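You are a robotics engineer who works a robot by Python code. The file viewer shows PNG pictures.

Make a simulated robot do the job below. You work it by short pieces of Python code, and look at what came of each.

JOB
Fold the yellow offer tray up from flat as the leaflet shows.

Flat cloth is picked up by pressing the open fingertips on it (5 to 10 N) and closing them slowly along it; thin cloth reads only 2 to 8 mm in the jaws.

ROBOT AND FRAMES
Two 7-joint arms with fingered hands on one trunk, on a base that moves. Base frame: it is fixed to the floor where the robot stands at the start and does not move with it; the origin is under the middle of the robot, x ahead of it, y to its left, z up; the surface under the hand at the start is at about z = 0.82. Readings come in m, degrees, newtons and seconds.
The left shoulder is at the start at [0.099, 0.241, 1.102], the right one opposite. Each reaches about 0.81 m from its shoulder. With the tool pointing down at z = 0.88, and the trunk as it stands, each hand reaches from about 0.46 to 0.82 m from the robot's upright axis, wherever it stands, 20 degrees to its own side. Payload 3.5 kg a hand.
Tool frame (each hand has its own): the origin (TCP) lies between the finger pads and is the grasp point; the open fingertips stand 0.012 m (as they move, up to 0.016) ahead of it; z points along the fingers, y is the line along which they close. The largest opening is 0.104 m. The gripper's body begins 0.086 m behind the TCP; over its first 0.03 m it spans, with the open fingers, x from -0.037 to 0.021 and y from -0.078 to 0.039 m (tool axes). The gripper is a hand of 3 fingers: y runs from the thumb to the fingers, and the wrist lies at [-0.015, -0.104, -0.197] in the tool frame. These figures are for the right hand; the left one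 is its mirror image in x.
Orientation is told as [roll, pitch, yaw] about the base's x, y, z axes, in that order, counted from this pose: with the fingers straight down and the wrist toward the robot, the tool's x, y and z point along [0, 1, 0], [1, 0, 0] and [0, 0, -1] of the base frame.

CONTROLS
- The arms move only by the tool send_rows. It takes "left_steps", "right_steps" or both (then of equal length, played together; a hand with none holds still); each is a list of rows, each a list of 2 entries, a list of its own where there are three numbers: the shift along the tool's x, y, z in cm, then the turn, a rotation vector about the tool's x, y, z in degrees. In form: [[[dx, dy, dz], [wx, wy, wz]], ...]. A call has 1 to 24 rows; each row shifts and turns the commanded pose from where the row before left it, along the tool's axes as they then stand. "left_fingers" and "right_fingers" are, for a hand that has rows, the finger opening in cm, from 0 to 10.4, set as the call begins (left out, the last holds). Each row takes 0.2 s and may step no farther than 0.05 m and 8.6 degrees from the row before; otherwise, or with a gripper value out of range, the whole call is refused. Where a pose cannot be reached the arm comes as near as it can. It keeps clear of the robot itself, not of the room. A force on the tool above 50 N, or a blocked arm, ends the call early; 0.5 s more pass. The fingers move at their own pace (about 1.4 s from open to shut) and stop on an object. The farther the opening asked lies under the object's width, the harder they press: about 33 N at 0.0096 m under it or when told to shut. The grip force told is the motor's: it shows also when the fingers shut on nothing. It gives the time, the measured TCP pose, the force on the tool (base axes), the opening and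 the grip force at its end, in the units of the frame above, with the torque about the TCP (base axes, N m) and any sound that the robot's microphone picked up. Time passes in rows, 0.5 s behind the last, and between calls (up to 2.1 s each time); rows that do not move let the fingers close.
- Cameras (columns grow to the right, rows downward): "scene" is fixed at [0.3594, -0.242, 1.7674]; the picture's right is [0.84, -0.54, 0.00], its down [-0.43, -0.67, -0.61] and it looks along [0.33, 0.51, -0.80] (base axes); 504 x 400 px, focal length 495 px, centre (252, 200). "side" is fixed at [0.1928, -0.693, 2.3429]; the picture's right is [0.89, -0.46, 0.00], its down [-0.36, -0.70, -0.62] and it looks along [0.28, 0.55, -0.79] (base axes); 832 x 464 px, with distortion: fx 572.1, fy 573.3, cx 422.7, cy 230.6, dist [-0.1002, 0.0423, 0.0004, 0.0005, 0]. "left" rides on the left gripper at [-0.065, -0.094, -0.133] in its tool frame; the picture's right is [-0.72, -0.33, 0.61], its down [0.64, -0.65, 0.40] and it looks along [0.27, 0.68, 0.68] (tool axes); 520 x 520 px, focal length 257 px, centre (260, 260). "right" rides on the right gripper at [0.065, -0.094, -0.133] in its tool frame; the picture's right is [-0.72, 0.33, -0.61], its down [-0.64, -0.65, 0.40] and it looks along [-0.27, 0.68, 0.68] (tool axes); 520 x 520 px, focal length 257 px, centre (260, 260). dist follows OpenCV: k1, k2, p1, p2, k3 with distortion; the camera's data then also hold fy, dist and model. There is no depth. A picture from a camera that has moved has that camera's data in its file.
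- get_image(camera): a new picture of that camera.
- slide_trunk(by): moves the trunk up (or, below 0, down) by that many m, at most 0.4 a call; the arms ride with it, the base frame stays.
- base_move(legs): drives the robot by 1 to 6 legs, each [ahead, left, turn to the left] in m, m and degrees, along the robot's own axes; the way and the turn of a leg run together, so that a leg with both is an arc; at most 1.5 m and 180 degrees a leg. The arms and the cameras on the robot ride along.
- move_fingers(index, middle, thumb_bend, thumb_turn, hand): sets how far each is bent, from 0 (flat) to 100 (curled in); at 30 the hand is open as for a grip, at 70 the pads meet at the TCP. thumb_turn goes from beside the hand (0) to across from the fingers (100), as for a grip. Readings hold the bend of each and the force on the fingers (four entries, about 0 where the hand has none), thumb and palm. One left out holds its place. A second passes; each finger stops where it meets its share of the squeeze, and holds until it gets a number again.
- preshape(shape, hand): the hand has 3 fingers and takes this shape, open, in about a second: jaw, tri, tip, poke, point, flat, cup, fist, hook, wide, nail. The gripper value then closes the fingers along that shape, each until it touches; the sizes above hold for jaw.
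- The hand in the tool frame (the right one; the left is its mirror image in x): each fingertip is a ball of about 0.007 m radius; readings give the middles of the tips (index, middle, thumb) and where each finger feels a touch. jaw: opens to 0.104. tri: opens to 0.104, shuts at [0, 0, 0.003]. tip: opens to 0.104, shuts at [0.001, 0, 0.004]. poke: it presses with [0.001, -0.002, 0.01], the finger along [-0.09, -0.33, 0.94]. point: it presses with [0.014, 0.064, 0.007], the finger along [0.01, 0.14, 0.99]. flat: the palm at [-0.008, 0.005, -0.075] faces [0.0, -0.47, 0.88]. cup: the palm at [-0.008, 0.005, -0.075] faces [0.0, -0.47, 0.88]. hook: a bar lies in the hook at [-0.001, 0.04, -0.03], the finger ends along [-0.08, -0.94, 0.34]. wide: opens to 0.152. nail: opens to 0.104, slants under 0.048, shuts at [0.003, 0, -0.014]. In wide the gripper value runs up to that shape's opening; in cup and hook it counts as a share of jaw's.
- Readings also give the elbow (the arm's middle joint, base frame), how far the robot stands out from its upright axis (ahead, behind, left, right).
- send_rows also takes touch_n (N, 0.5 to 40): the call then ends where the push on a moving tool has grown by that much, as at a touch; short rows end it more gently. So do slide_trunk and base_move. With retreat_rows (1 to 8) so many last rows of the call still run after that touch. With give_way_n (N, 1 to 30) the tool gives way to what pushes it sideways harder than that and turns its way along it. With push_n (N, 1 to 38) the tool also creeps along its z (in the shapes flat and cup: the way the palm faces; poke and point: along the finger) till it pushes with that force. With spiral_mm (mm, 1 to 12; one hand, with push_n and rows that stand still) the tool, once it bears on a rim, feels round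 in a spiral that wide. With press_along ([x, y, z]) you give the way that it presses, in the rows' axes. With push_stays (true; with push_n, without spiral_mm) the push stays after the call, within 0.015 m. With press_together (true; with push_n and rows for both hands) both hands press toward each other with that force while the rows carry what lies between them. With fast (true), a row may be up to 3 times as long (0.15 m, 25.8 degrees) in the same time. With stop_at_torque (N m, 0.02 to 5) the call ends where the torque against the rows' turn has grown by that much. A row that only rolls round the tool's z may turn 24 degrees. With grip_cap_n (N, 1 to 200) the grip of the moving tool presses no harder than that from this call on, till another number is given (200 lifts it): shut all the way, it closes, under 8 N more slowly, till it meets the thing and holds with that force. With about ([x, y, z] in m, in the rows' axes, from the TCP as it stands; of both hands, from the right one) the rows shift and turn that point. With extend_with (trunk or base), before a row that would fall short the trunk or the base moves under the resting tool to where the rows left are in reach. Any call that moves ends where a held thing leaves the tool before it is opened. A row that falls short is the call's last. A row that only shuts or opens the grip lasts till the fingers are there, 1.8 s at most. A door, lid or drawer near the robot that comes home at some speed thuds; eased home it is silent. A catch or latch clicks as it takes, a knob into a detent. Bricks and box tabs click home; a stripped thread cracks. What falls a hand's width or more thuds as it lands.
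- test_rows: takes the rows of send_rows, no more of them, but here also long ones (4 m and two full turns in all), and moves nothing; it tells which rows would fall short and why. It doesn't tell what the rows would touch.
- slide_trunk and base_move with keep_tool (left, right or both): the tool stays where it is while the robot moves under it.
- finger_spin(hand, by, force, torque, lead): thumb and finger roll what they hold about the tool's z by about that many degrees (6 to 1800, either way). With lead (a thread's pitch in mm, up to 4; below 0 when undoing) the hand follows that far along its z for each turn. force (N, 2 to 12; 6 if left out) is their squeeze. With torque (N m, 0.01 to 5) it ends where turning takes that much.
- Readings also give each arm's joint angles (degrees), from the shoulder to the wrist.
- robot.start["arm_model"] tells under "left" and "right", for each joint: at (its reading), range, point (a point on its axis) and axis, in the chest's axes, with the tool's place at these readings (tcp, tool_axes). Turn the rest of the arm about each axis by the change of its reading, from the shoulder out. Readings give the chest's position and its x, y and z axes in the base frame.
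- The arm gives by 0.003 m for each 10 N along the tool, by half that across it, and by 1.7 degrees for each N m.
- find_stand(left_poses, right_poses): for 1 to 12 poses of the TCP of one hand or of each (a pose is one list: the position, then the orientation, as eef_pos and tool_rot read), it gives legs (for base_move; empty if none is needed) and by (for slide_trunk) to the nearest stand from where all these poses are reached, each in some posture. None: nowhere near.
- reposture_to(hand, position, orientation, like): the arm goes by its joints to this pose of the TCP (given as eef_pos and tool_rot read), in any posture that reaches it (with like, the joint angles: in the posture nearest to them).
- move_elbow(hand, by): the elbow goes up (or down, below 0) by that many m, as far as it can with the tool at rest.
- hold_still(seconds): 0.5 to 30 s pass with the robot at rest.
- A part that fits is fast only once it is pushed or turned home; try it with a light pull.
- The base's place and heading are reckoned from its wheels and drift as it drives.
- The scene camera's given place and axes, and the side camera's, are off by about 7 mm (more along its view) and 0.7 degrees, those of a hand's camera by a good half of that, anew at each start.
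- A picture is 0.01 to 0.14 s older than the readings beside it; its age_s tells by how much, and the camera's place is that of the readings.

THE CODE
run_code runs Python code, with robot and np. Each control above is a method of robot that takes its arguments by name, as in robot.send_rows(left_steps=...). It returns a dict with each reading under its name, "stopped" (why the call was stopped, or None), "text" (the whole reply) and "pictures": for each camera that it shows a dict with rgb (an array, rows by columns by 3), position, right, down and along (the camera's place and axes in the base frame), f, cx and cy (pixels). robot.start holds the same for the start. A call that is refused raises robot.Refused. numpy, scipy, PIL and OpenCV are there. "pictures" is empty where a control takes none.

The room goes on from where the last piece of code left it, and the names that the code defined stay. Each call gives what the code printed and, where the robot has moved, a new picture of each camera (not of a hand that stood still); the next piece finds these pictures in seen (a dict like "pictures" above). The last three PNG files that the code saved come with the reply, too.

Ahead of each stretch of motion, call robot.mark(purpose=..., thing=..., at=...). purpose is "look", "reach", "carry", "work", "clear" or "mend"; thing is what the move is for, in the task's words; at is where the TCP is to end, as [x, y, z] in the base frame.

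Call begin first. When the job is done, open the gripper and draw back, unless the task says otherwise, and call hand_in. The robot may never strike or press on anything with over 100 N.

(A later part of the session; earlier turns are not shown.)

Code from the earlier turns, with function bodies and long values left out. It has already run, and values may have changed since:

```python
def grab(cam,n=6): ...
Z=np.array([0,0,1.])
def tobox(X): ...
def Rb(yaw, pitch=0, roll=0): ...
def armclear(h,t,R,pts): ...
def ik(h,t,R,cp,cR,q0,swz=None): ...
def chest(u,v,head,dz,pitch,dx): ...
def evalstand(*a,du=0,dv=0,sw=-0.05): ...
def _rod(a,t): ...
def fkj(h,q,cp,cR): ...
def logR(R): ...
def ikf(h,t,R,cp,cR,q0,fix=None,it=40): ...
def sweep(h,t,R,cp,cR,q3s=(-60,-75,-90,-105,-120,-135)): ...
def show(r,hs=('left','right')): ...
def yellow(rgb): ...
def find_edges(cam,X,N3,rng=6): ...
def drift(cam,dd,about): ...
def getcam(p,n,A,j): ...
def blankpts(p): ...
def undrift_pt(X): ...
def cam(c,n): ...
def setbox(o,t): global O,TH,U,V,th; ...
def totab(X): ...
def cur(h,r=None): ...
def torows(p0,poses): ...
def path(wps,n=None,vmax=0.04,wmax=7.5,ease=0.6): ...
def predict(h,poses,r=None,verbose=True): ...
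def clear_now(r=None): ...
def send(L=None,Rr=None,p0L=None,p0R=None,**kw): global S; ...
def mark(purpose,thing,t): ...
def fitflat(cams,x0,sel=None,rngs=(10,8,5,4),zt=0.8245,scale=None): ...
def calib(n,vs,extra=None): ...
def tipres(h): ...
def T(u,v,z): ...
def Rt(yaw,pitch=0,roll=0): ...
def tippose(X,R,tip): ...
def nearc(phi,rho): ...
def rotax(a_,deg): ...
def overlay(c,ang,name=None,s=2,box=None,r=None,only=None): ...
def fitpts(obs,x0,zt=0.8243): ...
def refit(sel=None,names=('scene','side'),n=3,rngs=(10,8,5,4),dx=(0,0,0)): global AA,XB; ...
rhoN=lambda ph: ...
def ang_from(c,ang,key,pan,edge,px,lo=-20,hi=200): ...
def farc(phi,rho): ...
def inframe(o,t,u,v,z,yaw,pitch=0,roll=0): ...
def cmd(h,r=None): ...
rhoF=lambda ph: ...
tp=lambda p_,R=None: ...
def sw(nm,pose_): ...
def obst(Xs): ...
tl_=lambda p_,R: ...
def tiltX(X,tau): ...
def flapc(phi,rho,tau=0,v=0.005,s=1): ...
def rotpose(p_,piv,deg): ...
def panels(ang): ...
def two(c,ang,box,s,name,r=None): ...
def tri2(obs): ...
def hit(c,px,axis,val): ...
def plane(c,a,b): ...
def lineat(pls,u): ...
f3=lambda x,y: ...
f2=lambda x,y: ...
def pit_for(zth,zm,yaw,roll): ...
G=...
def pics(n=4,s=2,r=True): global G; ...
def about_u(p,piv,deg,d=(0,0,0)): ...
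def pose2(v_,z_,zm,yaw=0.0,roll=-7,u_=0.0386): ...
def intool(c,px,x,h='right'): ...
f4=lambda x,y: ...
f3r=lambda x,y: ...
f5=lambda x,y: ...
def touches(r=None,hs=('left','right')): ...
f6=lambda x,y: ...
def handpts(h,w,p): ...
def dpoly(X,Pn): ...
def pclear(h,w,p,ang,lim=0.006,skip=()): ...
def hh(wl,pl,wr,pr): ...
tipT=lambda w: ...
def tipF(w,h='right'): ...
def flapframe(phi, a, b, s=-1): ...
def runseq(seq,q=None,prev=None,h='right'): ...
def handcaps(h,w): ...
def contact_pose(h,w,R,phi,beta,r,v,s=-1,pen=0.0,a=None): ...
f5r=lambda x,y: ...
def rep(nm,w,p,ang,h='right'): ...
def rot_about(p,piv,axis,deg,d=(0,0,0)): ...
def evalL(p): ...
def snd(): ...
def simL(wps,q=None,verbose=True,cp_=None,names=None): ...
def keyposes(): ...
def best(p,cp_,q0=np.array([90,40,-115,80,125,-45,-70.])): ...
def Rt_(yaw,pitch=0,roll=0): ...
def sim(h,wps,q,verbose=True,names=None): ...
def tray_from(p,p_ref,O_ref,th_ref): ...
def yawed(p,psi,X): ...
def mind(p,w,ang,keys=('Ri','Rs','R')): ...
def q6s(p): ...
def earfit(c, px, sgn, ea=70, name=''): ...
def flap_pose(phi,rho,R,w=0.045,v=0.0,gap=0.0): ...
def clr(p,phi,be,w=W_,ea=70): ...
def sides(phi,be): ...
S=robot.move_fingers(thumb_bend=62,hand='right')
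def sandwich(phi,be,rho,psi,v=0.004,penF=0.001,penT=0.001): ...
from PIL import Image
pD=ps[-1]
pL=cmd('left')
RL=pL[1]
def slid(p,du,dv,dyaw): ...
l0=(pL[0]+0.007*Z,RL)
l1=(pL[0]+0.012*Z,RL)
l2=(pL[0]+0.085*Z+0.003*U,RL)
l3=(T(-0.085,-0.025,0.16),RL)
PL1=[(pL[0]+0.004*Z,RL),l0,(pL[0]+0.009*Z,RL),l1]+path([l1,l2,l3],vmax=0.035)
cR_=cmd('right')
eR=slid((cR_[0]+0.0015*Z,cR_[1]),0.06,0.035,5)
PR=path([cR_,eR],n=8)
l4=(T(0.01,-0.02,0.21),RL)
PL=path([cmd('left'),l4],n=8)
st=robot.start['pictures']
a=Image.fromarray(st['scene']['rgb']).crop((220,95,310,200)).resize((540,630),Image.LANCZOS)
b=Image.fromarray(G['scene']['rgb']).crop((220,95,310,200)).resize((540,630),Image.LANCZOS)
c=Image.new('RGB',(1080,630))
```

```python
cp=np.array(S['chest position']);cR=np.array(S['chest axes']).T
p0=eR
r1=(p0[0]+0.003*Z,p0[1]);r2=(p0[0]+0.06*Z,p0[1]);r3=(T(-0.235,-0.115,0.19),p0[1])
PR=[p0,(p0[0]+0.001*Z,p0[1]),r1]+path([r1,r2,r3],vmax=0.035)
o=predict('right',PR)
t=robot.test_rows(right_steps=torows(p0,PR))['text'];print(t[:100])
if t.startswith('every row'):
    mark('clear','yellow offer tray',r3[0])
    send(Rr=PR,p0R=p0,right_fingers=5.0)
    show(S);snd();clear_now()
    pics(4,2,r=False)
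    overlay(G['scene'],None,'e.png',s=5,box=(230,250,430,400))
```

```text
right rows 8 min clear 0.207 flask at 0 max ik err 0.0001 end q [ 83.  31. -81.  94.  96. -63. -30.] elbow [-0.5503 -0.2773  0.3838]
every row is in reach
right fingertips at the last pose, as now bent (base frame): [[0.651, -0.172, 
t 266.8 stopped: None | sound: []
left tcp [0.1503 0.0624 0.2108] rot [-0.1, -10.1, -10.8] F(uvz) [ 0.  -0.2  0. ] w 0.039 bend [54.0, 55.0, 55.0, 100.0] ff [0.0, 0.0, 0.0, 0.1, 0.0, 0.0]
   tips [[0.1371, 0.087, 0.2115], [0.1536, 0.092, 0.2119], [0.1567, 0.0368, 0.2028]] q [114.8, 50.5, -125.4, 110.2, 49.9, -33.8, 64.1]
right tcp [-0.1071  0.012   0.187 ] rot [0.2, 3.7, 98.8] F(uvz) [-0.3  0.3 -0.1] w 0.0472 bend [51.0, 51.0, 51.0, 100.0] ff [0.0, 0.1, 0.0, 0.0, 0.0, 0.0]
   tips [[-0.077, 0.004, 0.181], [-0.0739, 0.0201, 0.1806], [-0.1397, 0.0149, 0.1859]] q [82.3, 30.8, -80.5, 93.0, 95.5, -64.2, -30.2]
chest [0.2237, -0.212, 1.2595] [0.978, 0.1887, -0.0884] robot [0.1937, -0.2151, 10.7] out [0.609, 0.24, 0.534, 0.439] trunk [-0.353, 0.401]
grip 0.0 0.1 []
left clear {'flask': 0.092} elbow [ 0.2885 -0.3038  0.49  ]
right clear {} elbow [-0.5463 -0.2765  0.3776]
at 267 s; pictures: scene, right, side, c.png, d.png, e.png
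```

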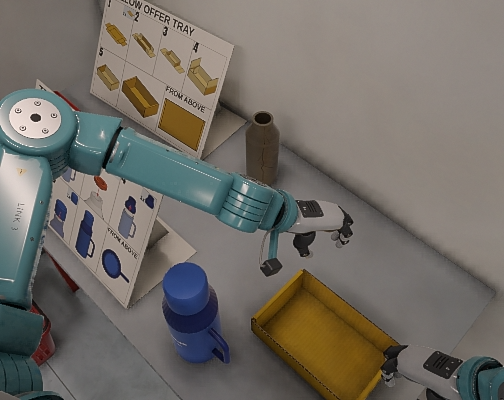

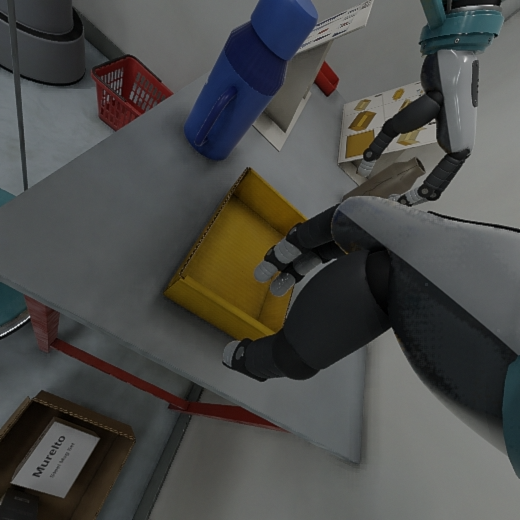

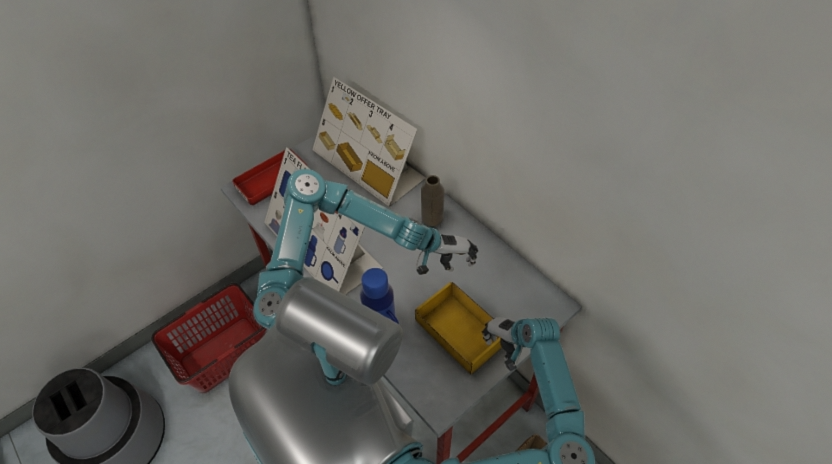

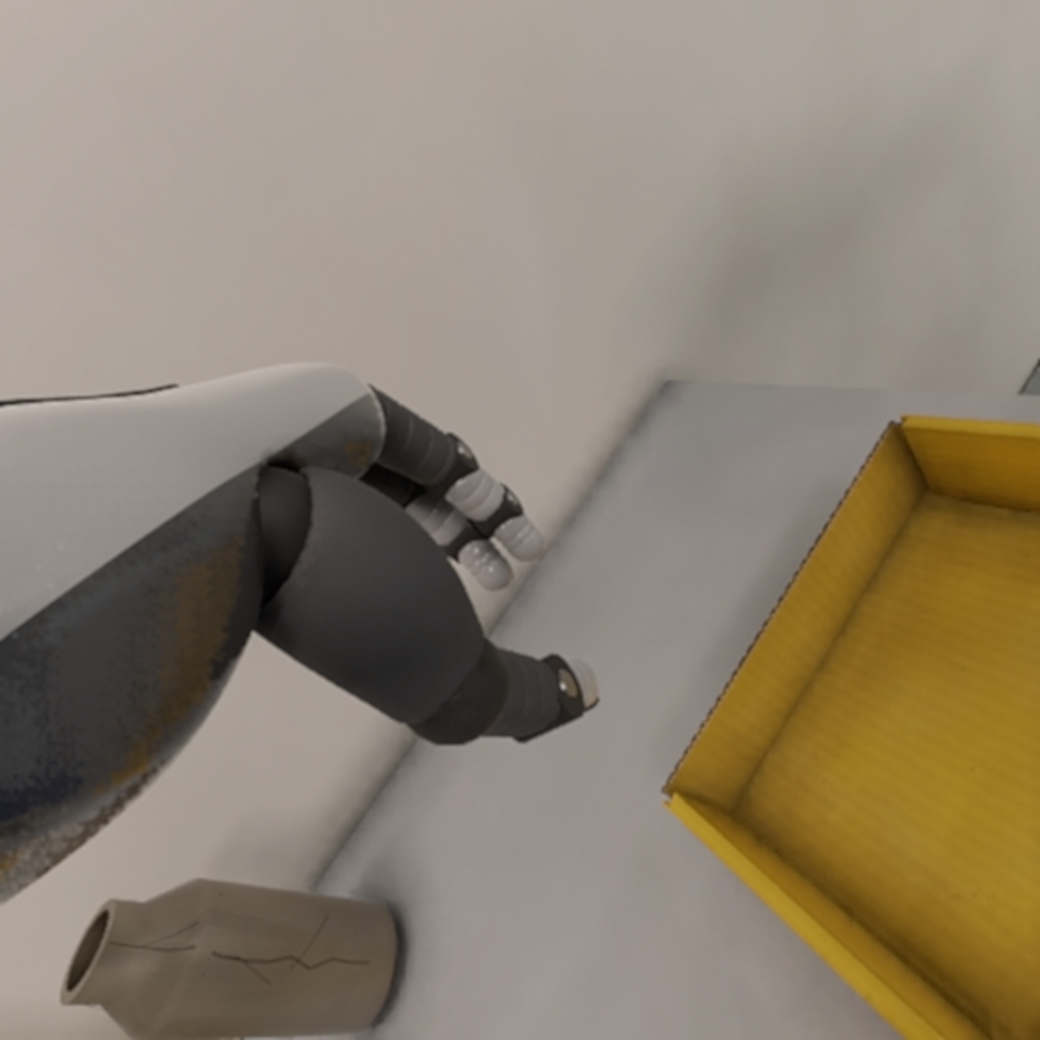

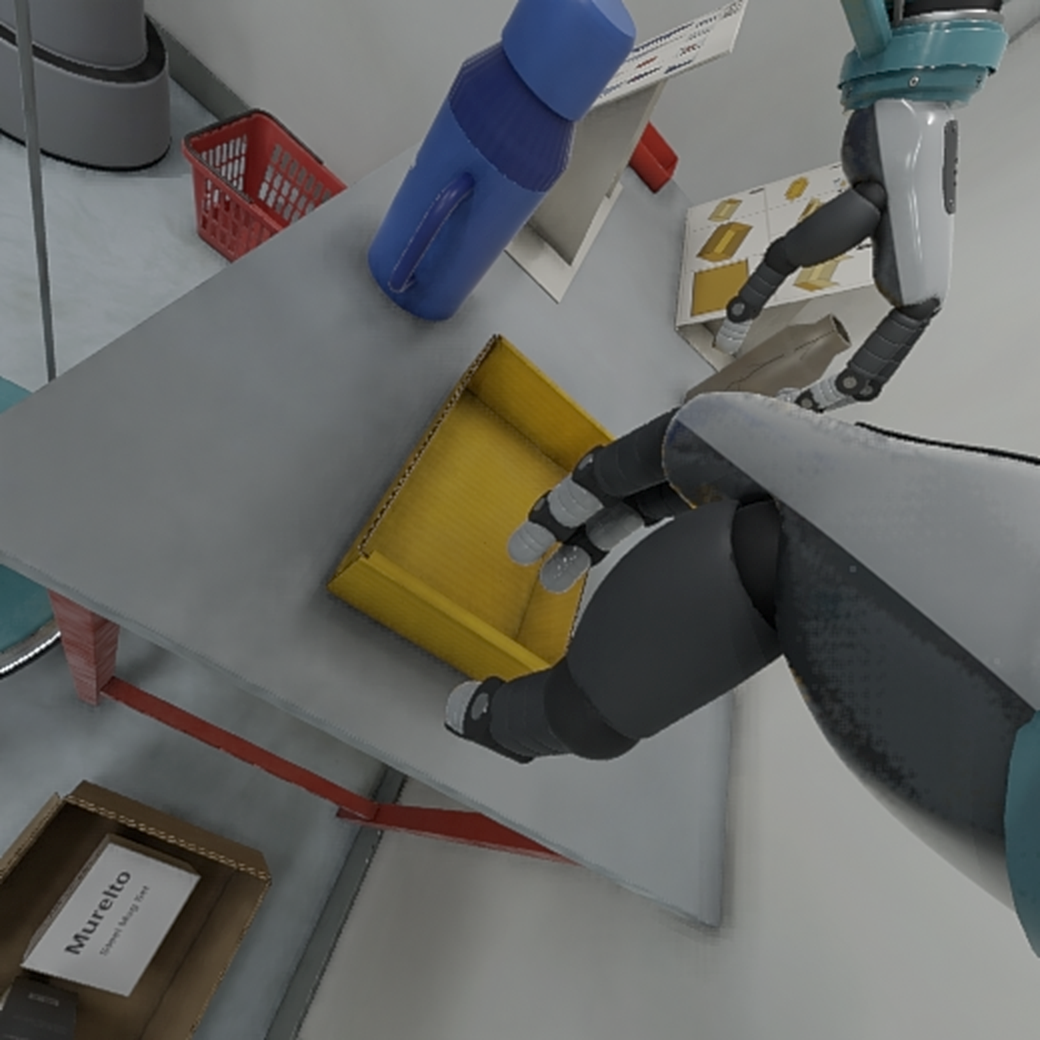

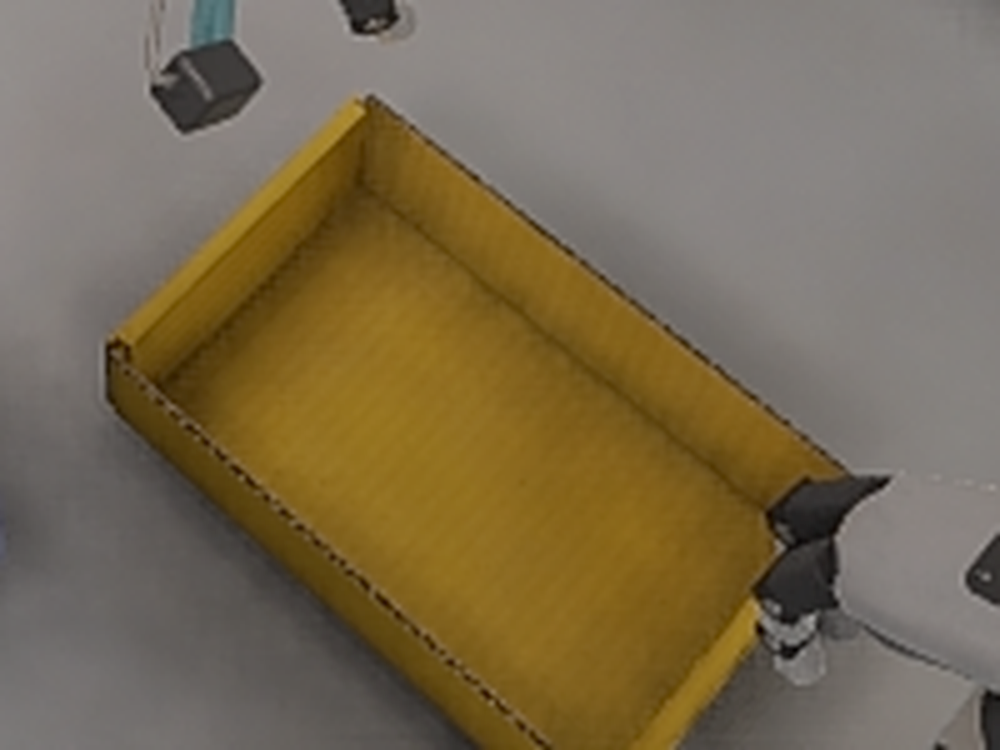

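```python
S=robot.hold_still(seconds=2);snd()
G={c:cam(grab(c,5),c) for c in ['scene','side','left','right']}
a=Image.fromarray(st['side']['rgb']).crop((130,60,610,464)).resize((720,606),Image.LANCZOS)
b=Image.fromarray(G['side']['rgb']).crop((130,60,610,464)).resize((720,606),Image.LANCZOS)
c=Image.new('RGB',(1440,606));c.paste(a,(0,0));c.paste(b,(720,0));c.save('a.png')
a=Image.fromarray(st['scene']['rgb']).resize((756,600),Image.LANCZOS)
b=Image.fromarray(G['scene']['rgb']).resize((756,600),Image.LANCZOS)
c=Image.new('RGB',(1512,600));c.paste(a,(0,0));c.paste(b,(756,0));c.save('b.png')
c=Image.new('RGB',(1500,720))
c.paste(Image.fromarray(overlay(G['scene'],None,None,s=4,box=(85,0,245,180))),(0,0))
c.paste(Image.fromarray(overlay(G['side'],None,None,s=7,box=(405,275,525,378))),(650,0));c.save('c.png')
```

```text
grip 0.1 0.0 []
at 269 s; pictures: scene, side, a.png, b.png, c.png
```

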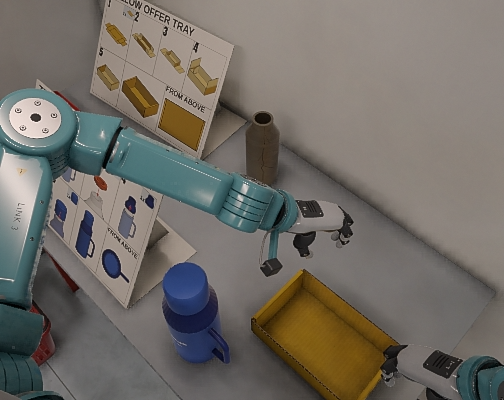

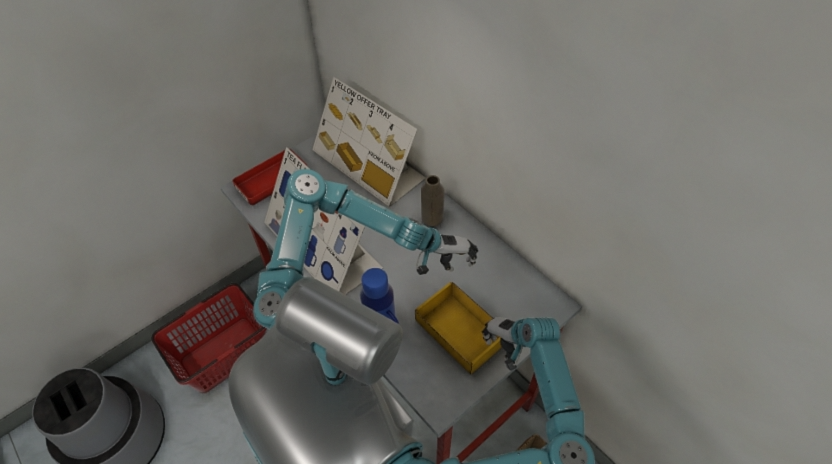

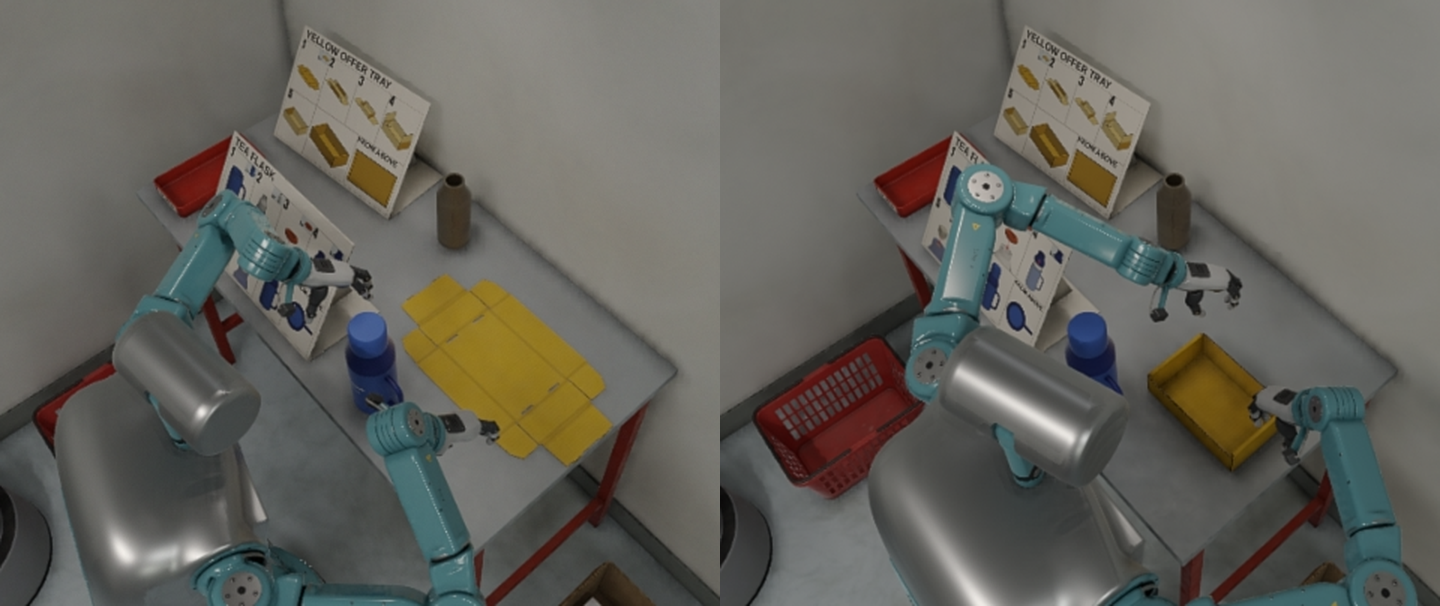

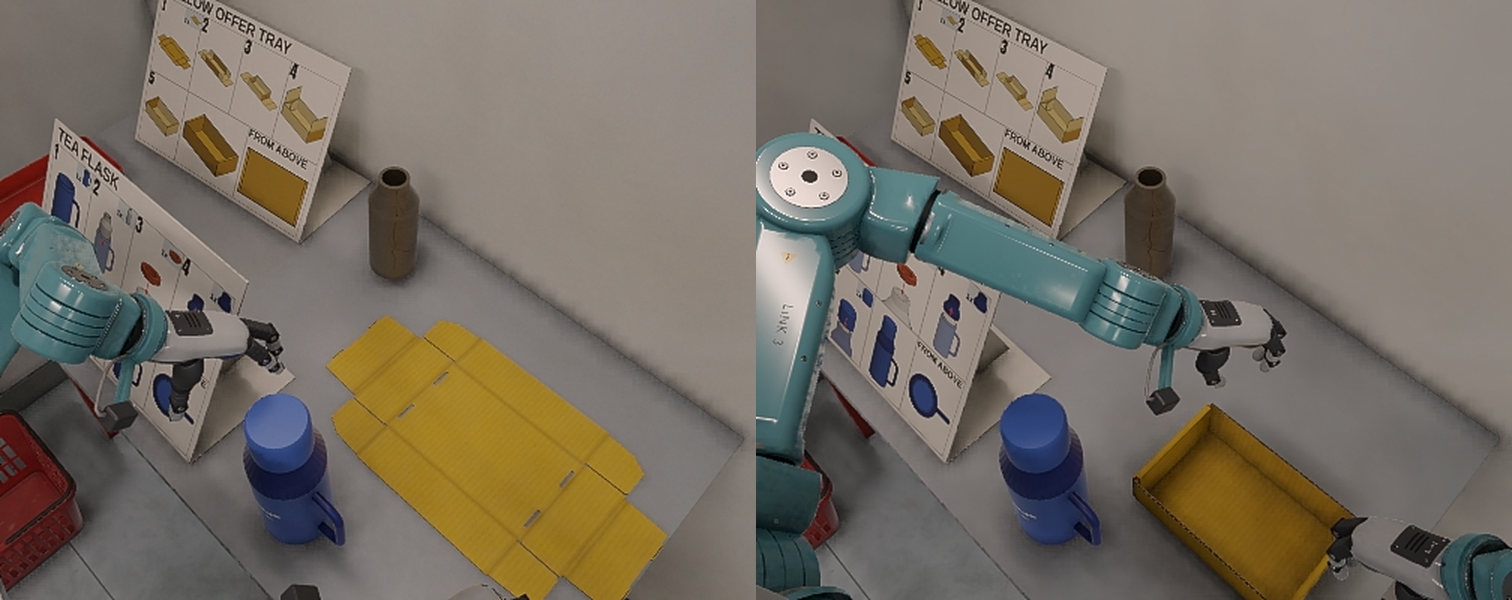

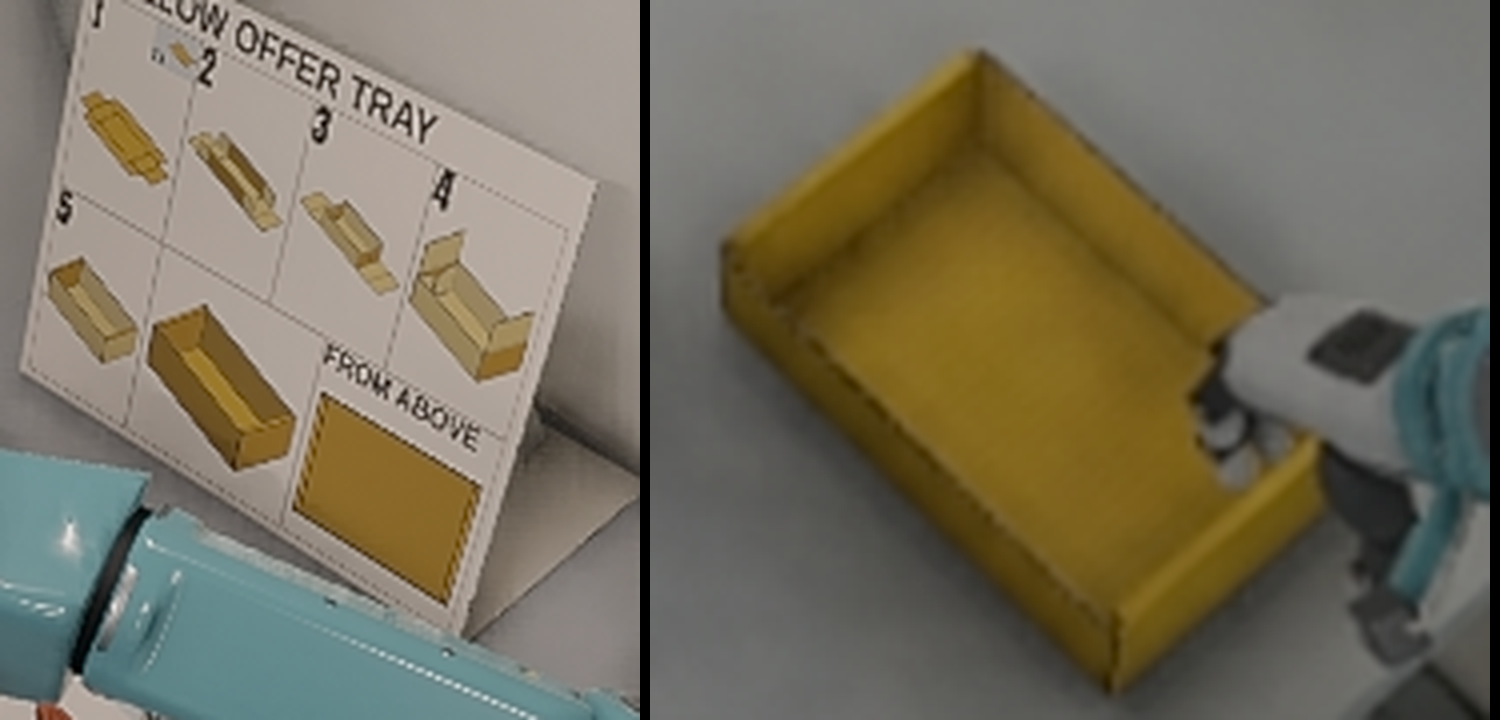

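Request:
hand_in()

```text
Handed in.
```

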